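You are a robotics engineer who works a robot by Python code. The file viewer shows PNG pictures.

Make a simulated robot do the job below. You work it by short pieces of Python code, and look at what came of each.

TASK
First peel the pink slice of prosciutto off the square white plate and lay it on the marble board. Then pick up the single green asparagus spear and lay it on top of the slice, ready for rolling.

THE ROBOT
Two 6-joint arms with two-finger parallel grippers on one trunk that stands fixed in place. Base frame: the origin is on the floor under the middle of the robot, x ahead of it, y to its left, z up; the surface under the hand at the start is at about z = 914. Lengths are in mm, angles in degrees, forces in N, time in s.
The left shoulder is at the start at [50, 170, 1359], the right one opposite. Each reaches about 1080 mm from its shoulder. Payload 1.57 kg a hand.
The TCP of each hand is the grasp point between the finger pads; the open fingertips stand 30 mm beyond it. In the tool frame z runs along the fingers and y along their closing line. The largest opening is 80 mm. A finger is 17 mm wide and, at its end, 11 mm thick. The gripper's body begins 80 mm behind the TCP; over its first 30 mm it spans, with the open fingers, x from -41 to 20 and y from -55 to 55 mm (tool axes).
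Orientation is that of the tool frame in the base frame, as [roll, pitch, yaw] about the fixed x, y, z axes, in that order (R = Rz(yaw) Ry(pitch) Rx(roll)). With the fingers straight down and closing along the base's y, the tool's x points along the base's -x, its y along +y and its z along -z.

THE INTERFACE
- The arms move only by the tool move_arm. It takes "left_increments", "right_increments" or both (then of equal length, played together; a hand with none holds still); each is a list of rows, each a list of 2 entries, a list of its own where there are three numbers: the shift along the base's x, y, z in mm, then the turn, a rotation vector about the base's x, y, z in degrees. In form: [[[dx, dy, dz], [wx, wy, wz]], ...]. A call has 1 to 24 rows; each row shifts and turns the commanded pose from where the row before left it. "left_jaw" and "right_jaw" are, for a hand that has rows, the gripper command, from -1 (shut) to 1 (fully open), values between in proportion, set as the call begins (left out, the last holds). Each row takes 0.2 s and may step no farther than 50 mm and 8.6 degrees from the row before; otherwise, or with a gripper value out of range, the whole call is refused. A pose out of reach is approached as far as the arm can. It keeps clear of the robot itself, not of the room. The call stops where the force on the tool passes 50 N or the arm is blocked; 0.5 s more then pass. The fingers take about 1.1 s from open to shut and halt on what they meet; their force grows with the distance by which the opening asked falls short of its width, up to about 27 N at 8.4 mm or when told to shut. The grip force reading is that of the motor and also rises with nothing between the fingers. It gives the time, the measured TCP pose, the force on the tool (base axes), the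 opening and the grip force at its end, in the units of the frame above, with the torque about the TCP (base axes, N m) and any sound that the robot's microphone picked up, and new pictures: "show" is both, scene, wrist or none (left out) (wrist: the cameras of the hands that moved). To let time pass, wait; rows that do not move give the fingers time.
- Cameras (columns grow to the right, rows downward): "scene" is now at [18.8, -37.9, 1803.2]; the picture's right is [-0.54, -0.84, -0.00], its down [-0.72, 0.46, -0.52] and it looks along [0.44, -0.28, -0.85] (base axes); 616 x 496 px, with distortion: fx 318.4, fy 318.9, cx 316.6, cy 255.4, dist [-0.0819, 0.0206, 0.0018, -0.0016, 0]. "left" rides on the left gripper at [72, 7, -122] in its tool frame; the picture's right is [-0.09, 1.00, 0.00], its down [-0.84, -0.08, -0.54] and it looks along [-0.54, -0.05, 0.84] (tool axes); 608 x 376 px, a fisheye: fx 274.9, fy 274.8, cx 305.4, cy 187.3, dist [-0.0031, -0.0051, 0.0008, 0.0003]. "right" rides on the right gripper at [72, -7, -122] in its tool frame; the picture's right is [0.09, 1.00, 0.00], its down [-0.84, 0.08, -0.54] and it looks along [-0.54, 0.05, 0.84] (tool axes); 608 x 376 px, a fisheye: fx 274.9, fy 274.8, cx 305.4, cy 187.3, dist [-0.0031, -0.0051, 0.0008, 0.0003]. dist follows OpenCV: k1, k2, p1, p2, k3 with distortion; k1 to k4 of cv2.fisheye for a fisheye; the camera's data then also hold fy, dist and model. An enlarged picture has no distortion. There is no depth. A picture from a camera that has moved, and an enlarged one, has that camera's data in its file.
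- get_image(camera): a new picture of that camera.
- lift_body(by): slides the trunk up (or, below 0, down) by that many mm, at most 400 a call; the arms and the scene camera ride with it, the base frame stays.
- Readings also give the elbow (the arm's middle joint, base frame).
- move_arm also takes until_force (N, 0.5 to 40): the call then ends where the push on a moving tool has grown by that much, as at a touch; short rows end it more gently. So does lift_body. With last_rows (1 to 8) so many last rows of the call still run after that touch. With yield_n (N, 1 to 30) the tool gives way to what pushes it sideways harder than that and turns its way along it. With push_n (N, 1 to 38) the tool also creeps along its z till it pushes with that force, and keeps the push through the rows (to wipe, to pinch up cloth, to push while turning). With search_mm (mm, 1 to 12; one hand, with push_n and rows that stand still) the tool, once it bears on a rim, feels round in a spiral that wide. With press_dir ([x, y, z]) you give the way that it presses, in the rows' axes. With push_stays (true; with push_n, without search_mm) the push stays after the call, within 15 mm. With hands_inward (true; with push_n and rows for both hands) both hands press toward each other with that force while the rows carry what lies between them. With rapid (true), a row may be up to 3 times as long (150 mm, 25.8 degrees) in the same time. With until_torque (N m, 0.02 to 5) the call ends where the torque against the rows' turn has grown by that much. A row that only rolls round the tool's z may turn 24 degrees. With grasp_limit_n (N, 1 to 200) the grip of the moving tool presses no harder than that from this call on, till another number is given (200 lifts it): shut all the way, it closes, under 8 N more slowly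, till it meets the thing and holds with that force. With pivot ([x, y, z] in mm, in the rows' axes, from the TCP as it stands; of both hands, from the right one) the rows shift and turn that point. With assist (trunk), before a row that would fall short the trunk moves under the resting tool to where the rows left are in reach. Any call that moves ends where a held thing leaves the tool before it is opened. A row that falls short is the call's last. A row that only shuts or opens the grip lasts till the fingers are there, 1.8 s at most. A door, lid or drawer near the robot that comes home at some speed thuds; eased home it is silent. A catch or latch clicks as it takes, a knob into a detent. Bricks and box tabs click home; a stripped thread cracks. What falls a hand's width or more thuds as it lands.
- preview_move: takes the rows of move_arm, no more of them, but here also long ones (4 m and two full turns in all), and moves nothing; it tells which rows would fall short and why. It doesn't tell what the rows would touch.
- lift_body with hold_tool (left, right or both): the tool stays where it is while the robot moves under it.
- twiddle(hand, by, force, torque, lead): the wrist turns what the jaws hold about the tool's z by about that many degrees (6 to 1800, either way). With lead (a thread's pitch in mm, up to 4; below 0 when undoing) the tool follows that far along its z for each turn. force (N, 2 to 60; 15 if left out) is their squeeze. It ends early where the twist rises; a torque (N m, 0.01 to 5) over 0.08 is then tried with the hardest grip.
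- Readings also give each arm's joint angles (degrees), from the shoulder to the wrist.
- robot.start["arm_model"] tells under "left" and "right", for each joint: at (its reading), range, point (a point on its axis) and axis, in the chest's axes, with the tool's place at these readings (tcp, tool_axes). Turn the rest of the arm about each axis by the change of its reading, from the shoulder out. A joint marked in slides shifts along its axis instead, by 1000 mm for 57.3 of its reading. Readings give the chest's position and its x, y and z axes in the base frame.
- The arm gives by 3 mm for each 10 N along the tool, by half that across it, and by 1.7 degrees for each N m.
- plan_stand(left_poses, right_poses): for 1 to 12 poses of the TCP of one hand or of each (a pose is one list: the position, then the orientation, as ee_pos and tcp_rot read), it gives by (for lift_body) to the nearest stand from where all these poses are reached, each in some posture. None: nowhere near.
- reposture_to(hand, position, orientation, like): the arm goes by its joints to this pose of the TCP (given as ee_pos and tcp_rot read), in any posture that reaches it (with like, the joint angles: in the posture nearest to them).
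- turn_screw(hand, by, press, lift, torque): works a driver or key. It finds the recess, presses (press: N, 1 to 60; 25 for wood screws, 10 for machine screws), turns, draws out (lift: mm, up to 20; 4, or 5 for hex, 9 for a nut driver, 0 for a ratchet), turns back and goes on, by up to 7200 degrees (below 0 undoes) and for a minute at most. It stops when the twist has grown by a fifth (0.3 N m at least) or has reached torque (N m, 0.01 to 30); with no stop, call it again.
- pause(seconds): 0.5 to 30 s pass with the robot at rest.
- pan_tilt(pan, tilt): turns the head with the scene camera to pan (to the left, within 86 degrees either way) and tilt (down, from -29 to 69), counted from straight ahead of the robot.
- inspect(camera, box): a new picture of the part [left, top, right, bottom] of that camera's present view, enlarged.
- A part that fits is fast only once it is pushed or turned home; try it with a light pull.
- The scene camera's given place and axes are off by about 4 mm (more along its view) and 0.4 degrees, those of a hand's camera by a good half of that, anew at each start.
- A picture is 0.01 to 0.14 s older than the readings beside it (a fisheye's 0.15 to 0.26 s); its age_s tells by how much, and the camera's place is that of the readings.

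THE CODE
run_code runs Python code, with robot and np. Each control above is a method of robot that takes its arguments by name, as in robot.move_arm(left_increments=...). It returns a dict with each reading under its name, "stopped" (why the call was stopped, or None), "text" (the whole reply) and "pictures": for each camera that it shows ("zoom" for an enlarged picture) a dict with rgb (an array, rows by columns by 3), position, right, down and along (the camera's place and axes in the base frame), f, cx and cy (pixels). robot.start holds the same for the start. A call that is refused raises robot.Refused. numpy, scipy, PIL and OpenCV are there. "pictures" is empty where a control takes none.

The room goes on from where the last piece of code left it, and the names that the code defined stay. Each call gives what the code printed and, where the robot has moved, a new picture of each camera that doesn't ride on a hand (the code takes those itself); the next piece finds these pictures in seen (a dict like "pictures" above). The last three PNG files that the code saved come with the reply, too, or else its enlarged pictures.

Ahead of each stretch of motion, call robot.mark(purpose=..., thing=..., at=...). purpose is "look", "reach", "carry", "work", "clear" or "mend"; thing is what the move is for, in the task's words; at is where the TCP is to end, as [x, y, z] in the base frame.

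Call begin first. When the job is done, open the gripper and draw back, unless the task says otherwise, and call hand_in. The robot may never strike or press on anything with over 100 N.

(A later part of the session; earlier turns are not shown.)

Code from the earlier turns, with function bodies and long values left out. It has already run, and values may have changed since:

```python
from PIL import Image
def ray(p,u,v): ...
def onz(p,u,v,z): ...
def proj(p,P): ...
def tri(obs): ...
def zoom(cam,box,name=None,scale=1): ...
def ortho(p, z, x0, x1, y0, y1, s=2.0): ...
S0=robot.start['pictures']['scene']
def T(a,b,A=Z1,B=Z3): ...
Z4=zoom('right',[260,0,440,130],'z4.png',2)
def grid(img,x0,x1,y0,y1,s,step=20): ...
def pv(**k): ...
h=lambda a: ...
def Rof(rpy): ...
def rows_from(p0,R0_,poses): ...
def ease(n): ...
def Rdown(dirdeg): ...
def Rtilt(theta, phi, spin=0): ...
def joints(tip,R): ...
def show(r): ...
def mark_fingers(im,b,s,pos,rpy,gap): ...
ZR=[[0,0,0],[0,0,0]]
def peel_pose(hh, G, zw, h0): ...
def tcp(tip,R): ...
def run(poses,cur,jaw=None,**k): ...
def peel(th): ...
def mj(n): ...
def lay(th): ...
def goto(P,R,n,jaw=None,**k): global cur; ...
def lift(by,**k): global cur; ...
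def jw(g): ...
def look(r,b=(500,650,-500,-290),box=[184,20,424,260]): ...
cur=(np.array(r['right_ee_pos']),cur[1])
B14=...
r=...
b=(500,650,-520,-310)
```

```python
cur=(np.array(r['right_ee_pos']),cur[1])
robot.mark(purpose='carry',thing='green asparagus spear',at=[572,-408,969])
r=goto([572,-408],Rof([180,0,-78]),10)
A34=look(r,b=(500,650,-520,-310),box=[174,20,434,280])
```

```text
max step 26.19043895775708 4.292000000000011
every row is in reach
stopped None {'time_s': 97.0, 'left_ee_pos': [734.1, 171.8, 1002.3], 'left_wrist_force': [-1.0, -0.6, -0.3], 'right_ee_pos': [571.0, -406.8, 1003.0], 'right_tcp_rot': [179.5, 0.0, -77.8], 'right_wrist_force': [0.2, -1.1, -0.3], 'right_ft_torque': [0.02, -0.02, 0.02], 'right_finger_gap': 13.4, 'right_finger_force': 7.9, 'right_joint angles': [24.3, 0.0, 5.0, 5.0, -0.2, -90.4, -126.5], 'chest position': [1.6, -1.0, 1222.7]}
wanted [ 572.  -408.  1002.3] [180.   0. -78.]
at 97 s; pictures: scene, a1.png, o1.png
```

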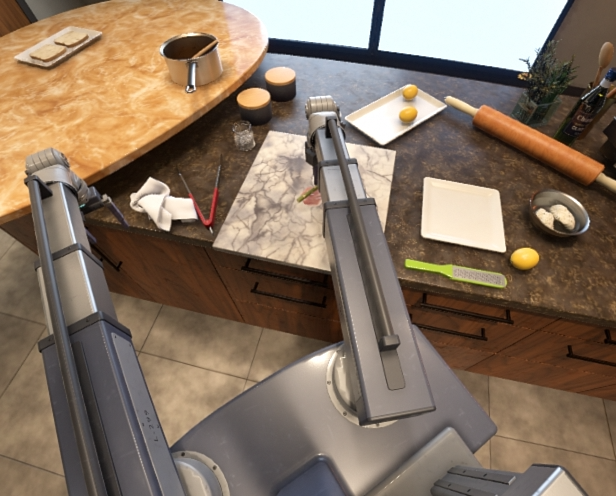

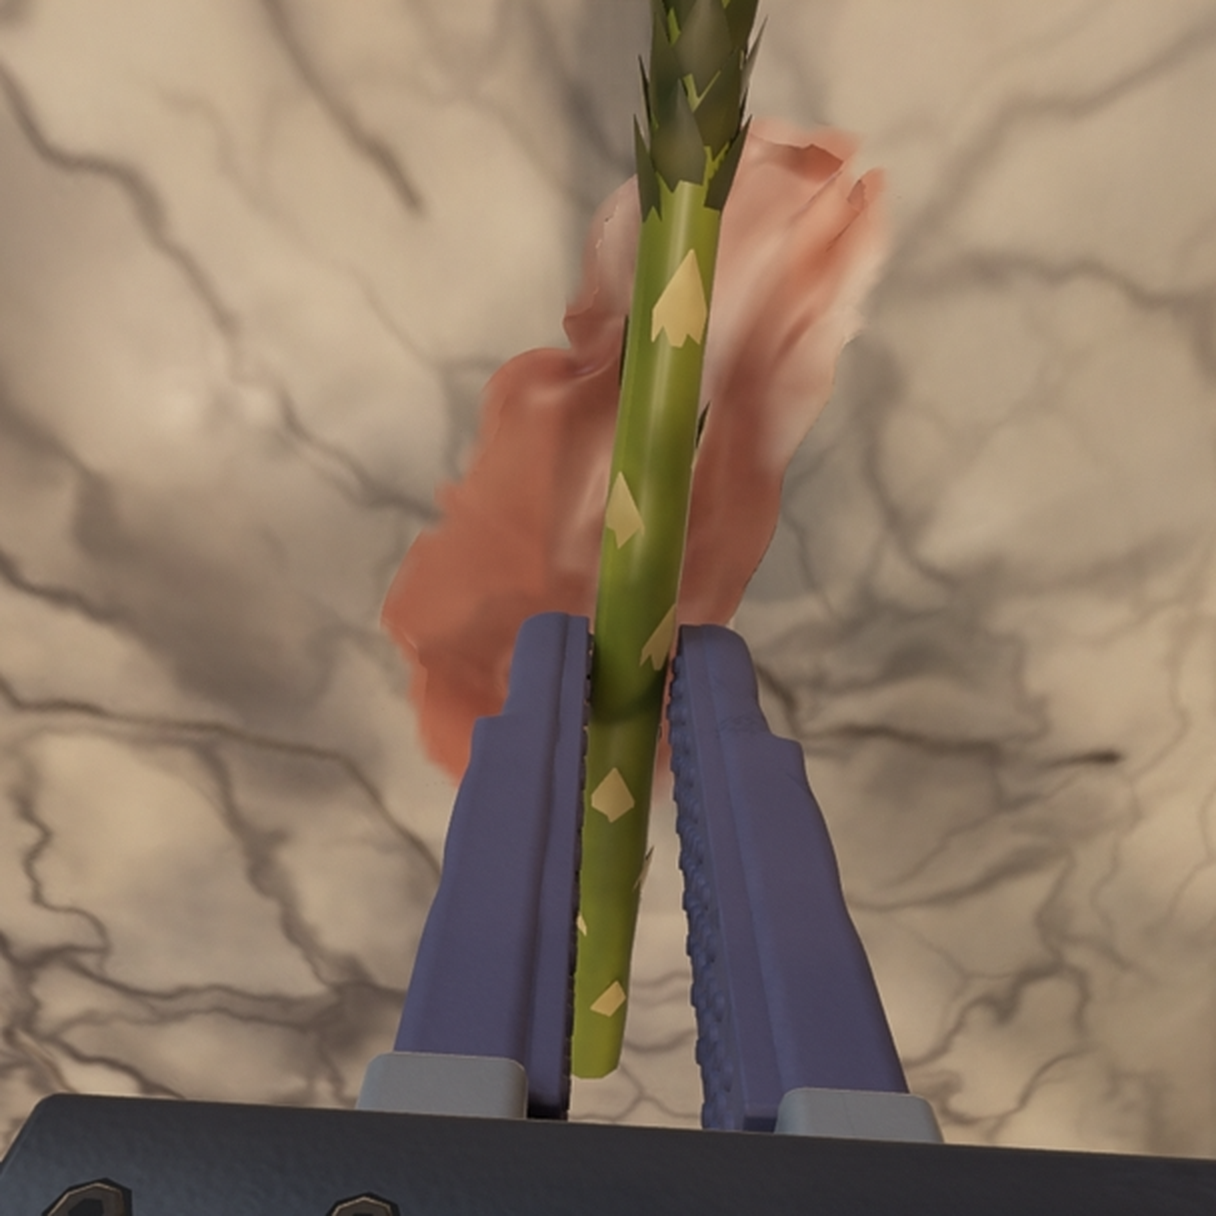

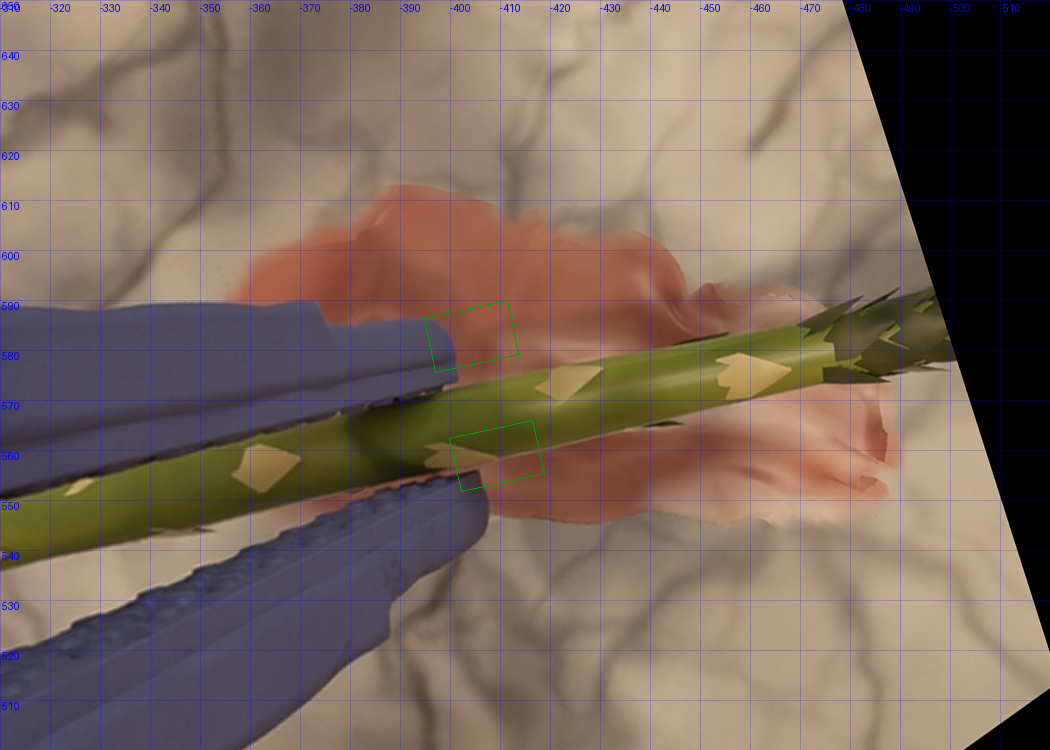

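```python
r=lift(-34.3,until_force=1.8)
A35=zoom('right',[174,20,434,280],'a1.png',2)
```

```text
stopped None {'time_s': 99.7, 'left_ee_pos': [734.8, 170.3, 967.0], 'left_wrist_force': [-0.2, -0.1, -1.2], 'right_ee_pos': [571.7, -407.7, 966.8], 'right_tcp_rot': [179.5, 0.0, -77.7], 'right_wrist_force': [0.0, -0.3, 0.5], 'right_ft_torque': [0.02, 0.04, 0.01], 'right_finger_gap': 13.4, 'right_finger_force': 8.0, 'right_joint angles': [24.4, 0.0, 5.0, 5.0, -0.2, -90.4, -126.6], 'chest position': [1.4, -0.9, 1187.9]}
at 100 s; pictures: scene, a1.png
```

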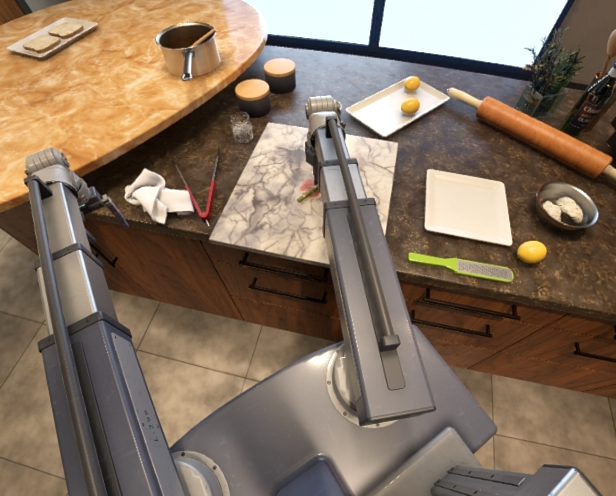

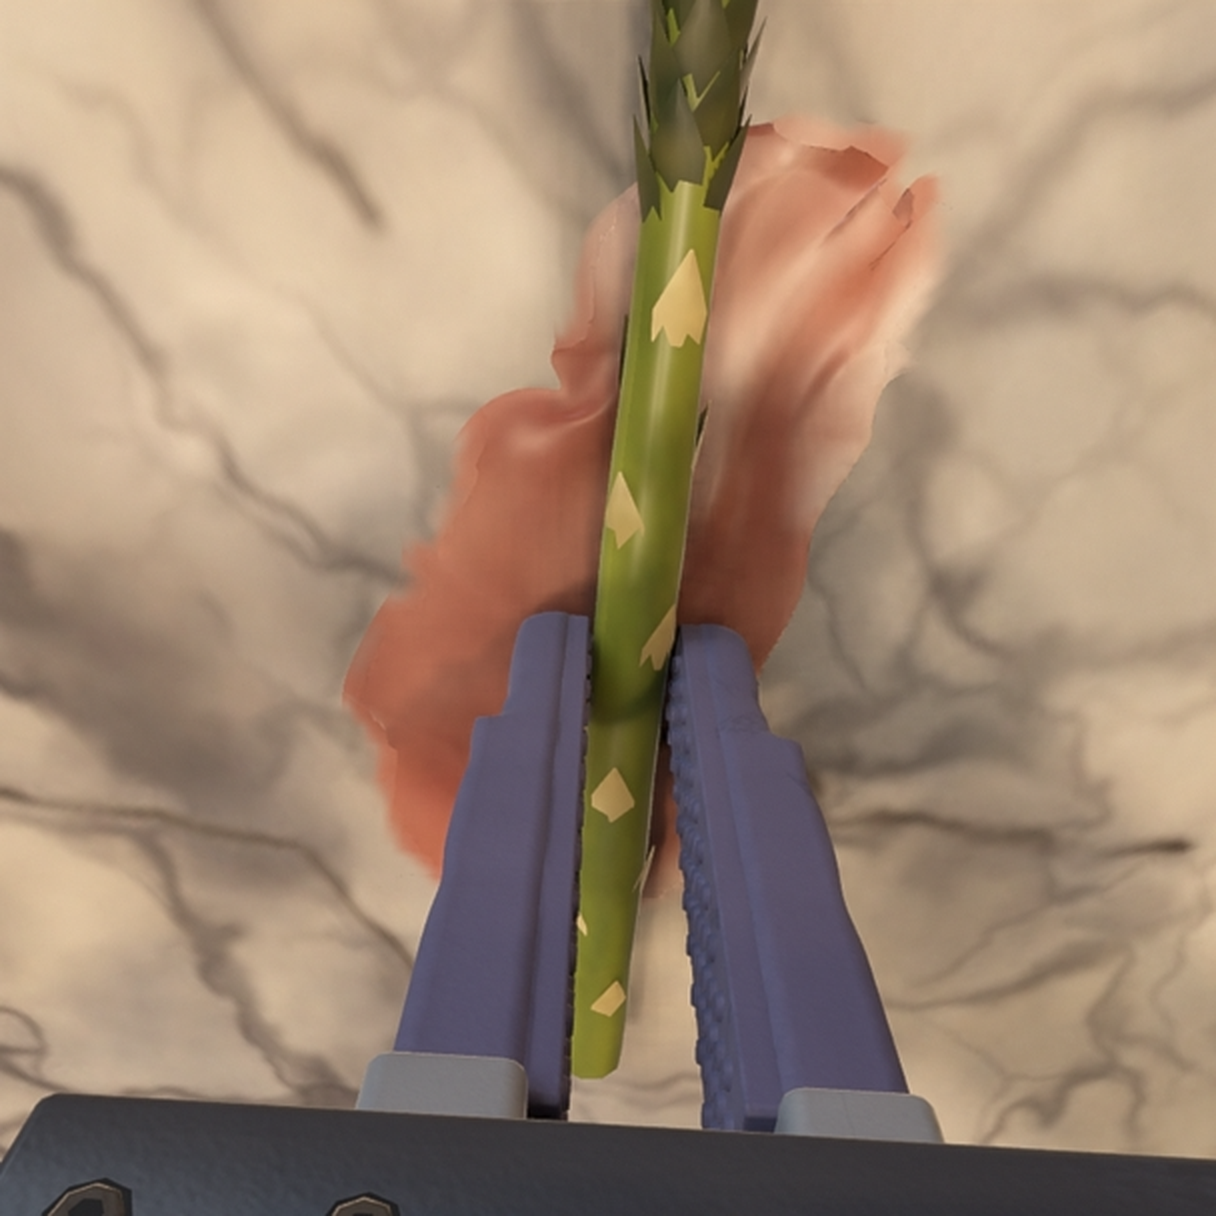

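```python
robot.mark(purpose='clear',thing='green asparagus spear',at=[572,-408,1100])
r=robot.move_arm(right_increments=[ZR]*2,right_jaw=jw(25));show(r)
A36=zoom('right',[174,20,434,280],'a0.png',2)
r=lift(130)
A37=look(r,b=(500,650,-540,-300),box=[214,20,394,200])
```

```text
stopped None {'time_s': 100.5, 'left_ee_pos': [734.7, 170.2, 967.2], 'left_wrist_force': [-0.3, -0.4, 0.2], 'right_ee_pos': [571.9, -407.8, 967.0], 'right_tcp_rot': [179.5, 0.0, -77.7], 'right_wrist_force': [0.2, -0.6, 0.5], 'right_mean force': [0.04, 0.24, 0.04], 'right_ft_torque': [-0.02, 0.02, -0.04], 'right_finger_gap': 25.0, 'right_finger_force': 0.1, 'right_joint angles': [24.4, 0.0, 5.0, 5.0, -0.2, -90.4, -126.6], 'chest position': [1.4, -0.9, 1188.1]}
stopped None {'time_s': 102.3, 'left_ee_pos': [733.9, 169.5, 1099.1], 'left_wrist_force': [0.2, 0.0, 0.1], 'right_ee_pos': [572.6, -407.6, 1099.2], 'right_tcp_rot': [179.5, 0.0, -77.7], 'right_wrist_force': [0.2, -0.4, 0.5], 'right_ft_torque': [-0.02, 0.0, 0.0], 'right_finger_gap': 25.0, 'right_finger_force': 0.0, 'right_joint angles': [24.3, 0.0, 5.0, 5.0, -0.2, -90.4, -126.6], 'chest position': [0.6, -0.3, 1319.6]}
at 102 s; pictures: scene, a0.png, a1.png, o1.png
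```

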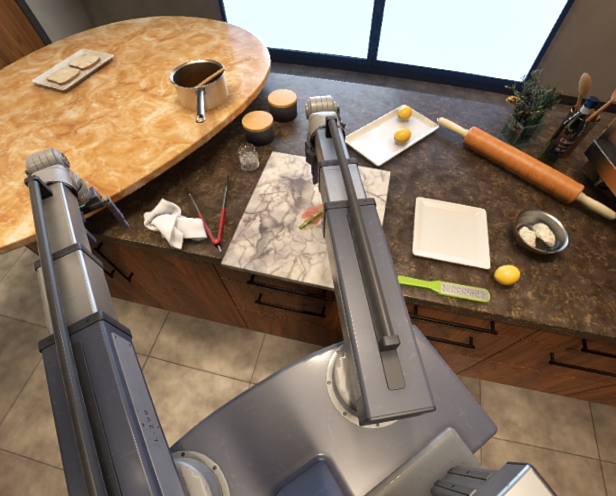

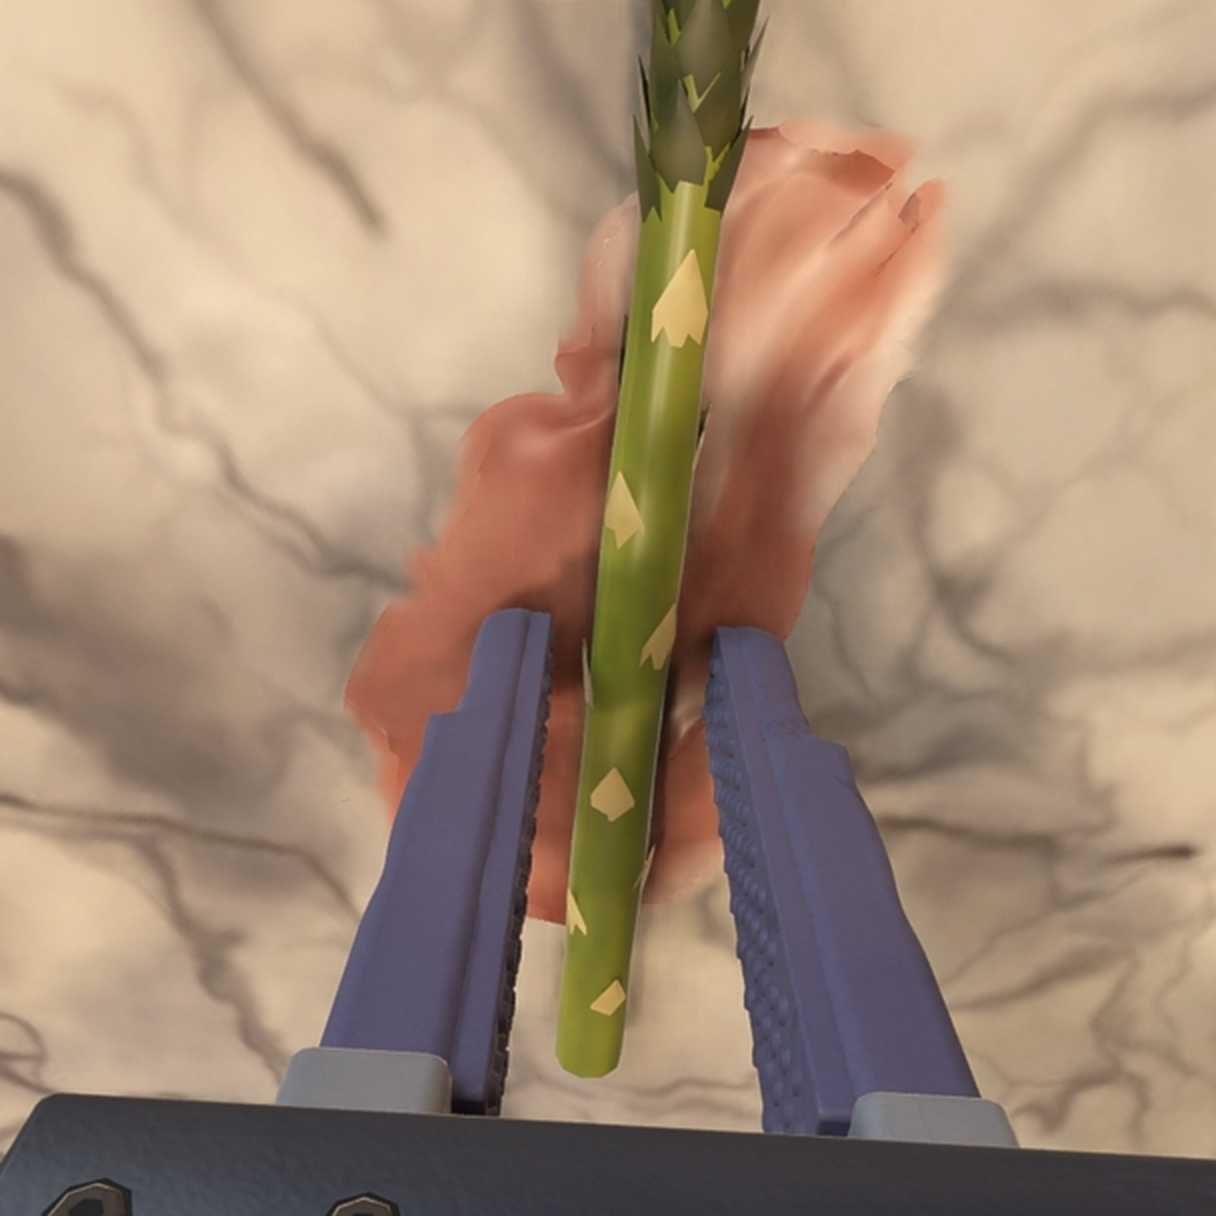

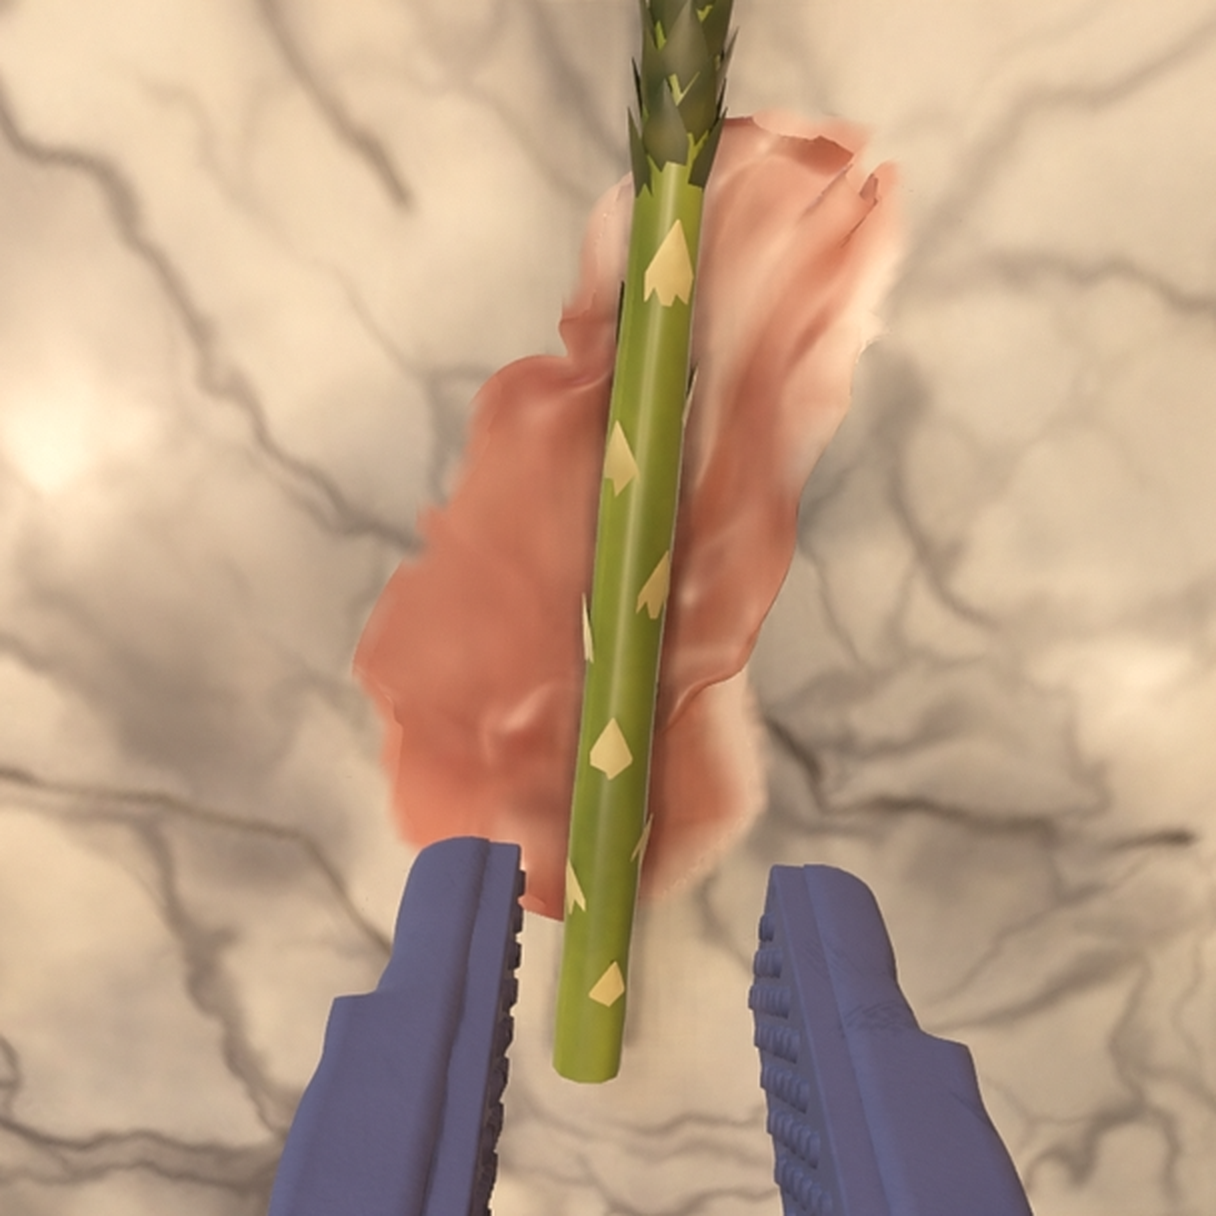

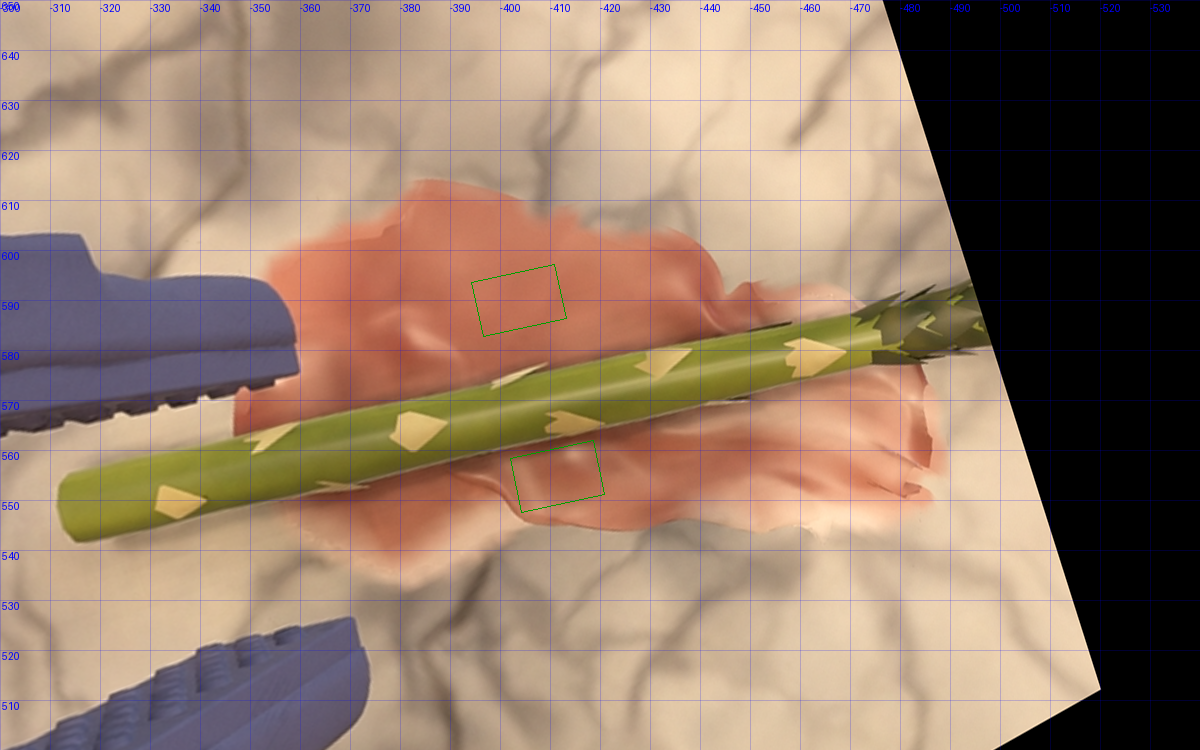

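```python
cur=(np.array(r['right_ee_pos']),cur[1])
robot.mark(purpose='clear',thing='green asparagus spear',at=[440,-490,1099])
r=goto([440,-490],cur[1],7,1.0)
B15=zoom('scene',[275,175,375,258],'b1.png',2)
S=robot.get_image(camera='scene')['pictures']['scene']
b=(0,1100,-1200,200)
Image.fromarray(np.vstack([ortho(S0,925,*b,s=0.6),ortho(S,925,*b,s=0.6)])).save('o1.png')
```

```text
max step 33.226068630639894 0.0
every row is in reach
stopped None {'time_s': 104.2, 'left_ee_pos': [733.9, 170.3, 1098.3], 'left_wrist_force': [0.0, -0.2, 0.9], 'right_ee_pos': [438.9, -488.7, 1098.5], 'right_tcp_rot': [179.5, 0.2, -77.8], 'right_wrist_force': [-0.3, -0.3, 0.2], 'right_ft_torque': [0.0, -0.02, 0.02], 'right_finger_gap': 80.1, 'right_finger_force': 0.1, 'right_joint angles': [39.3, 0.0, 3.0, 3.0, -0.2, -90.5, -141.5], 'chest position': [0.5, -1.0, 1317.8]}
wanted [ 440.  -490.  1099.2] [180.   0. -78.]
at 104 s; pictures: scene, b1.png, o1.png
```

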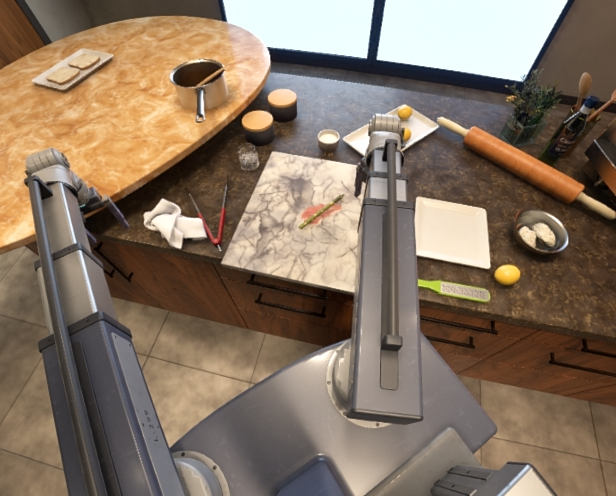

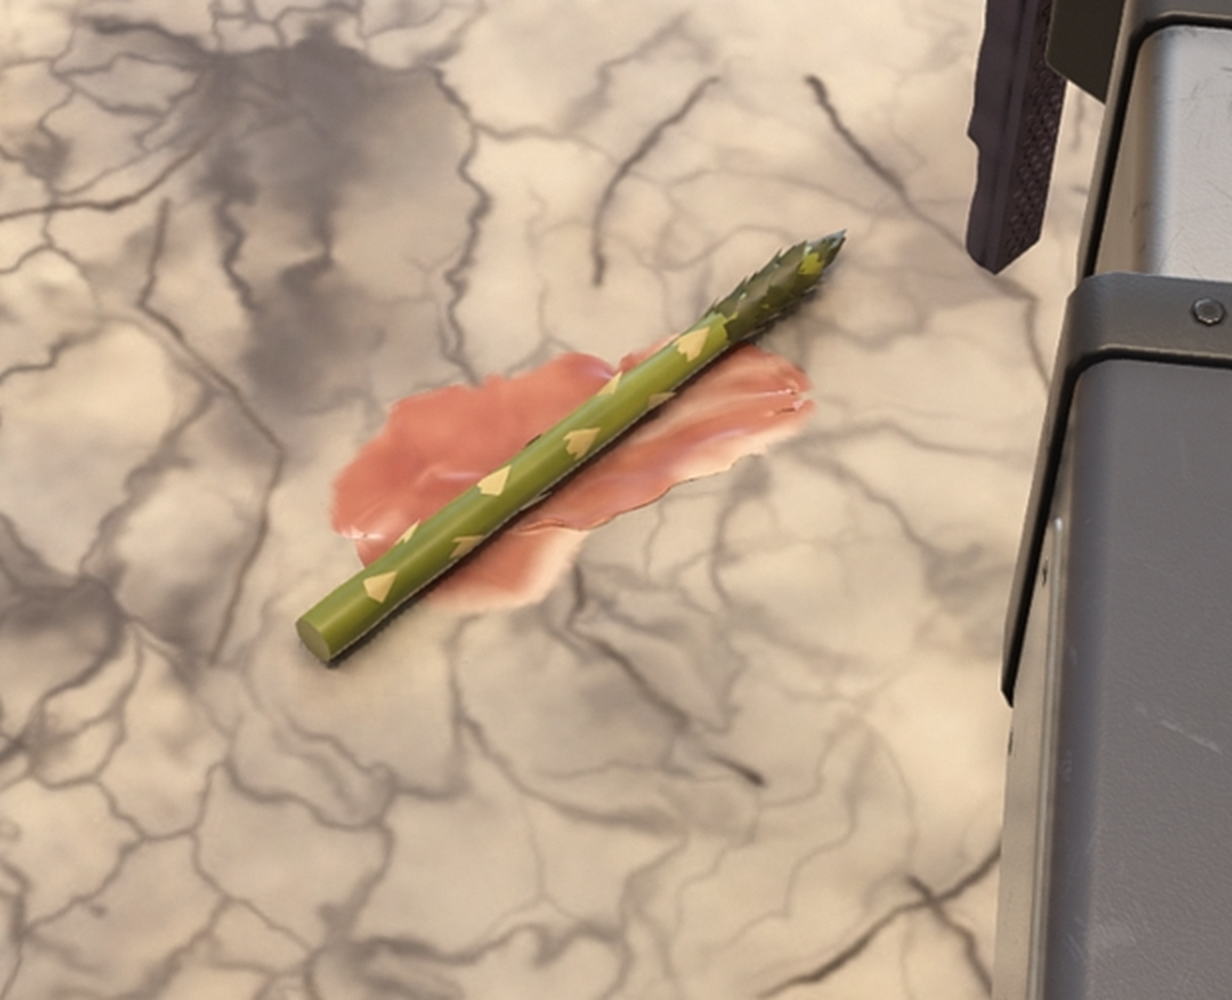

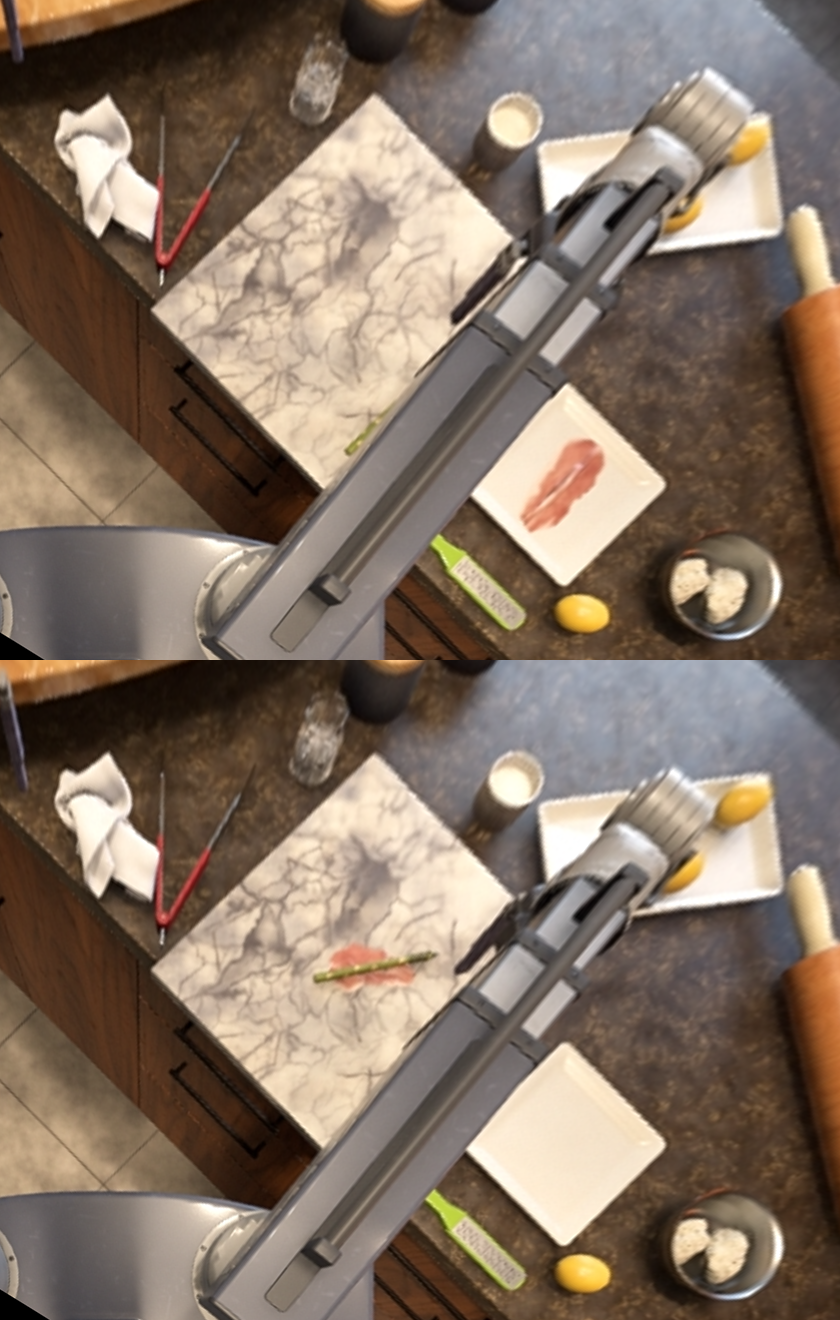

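Request:
hand_in()

```text
Handed in.
```

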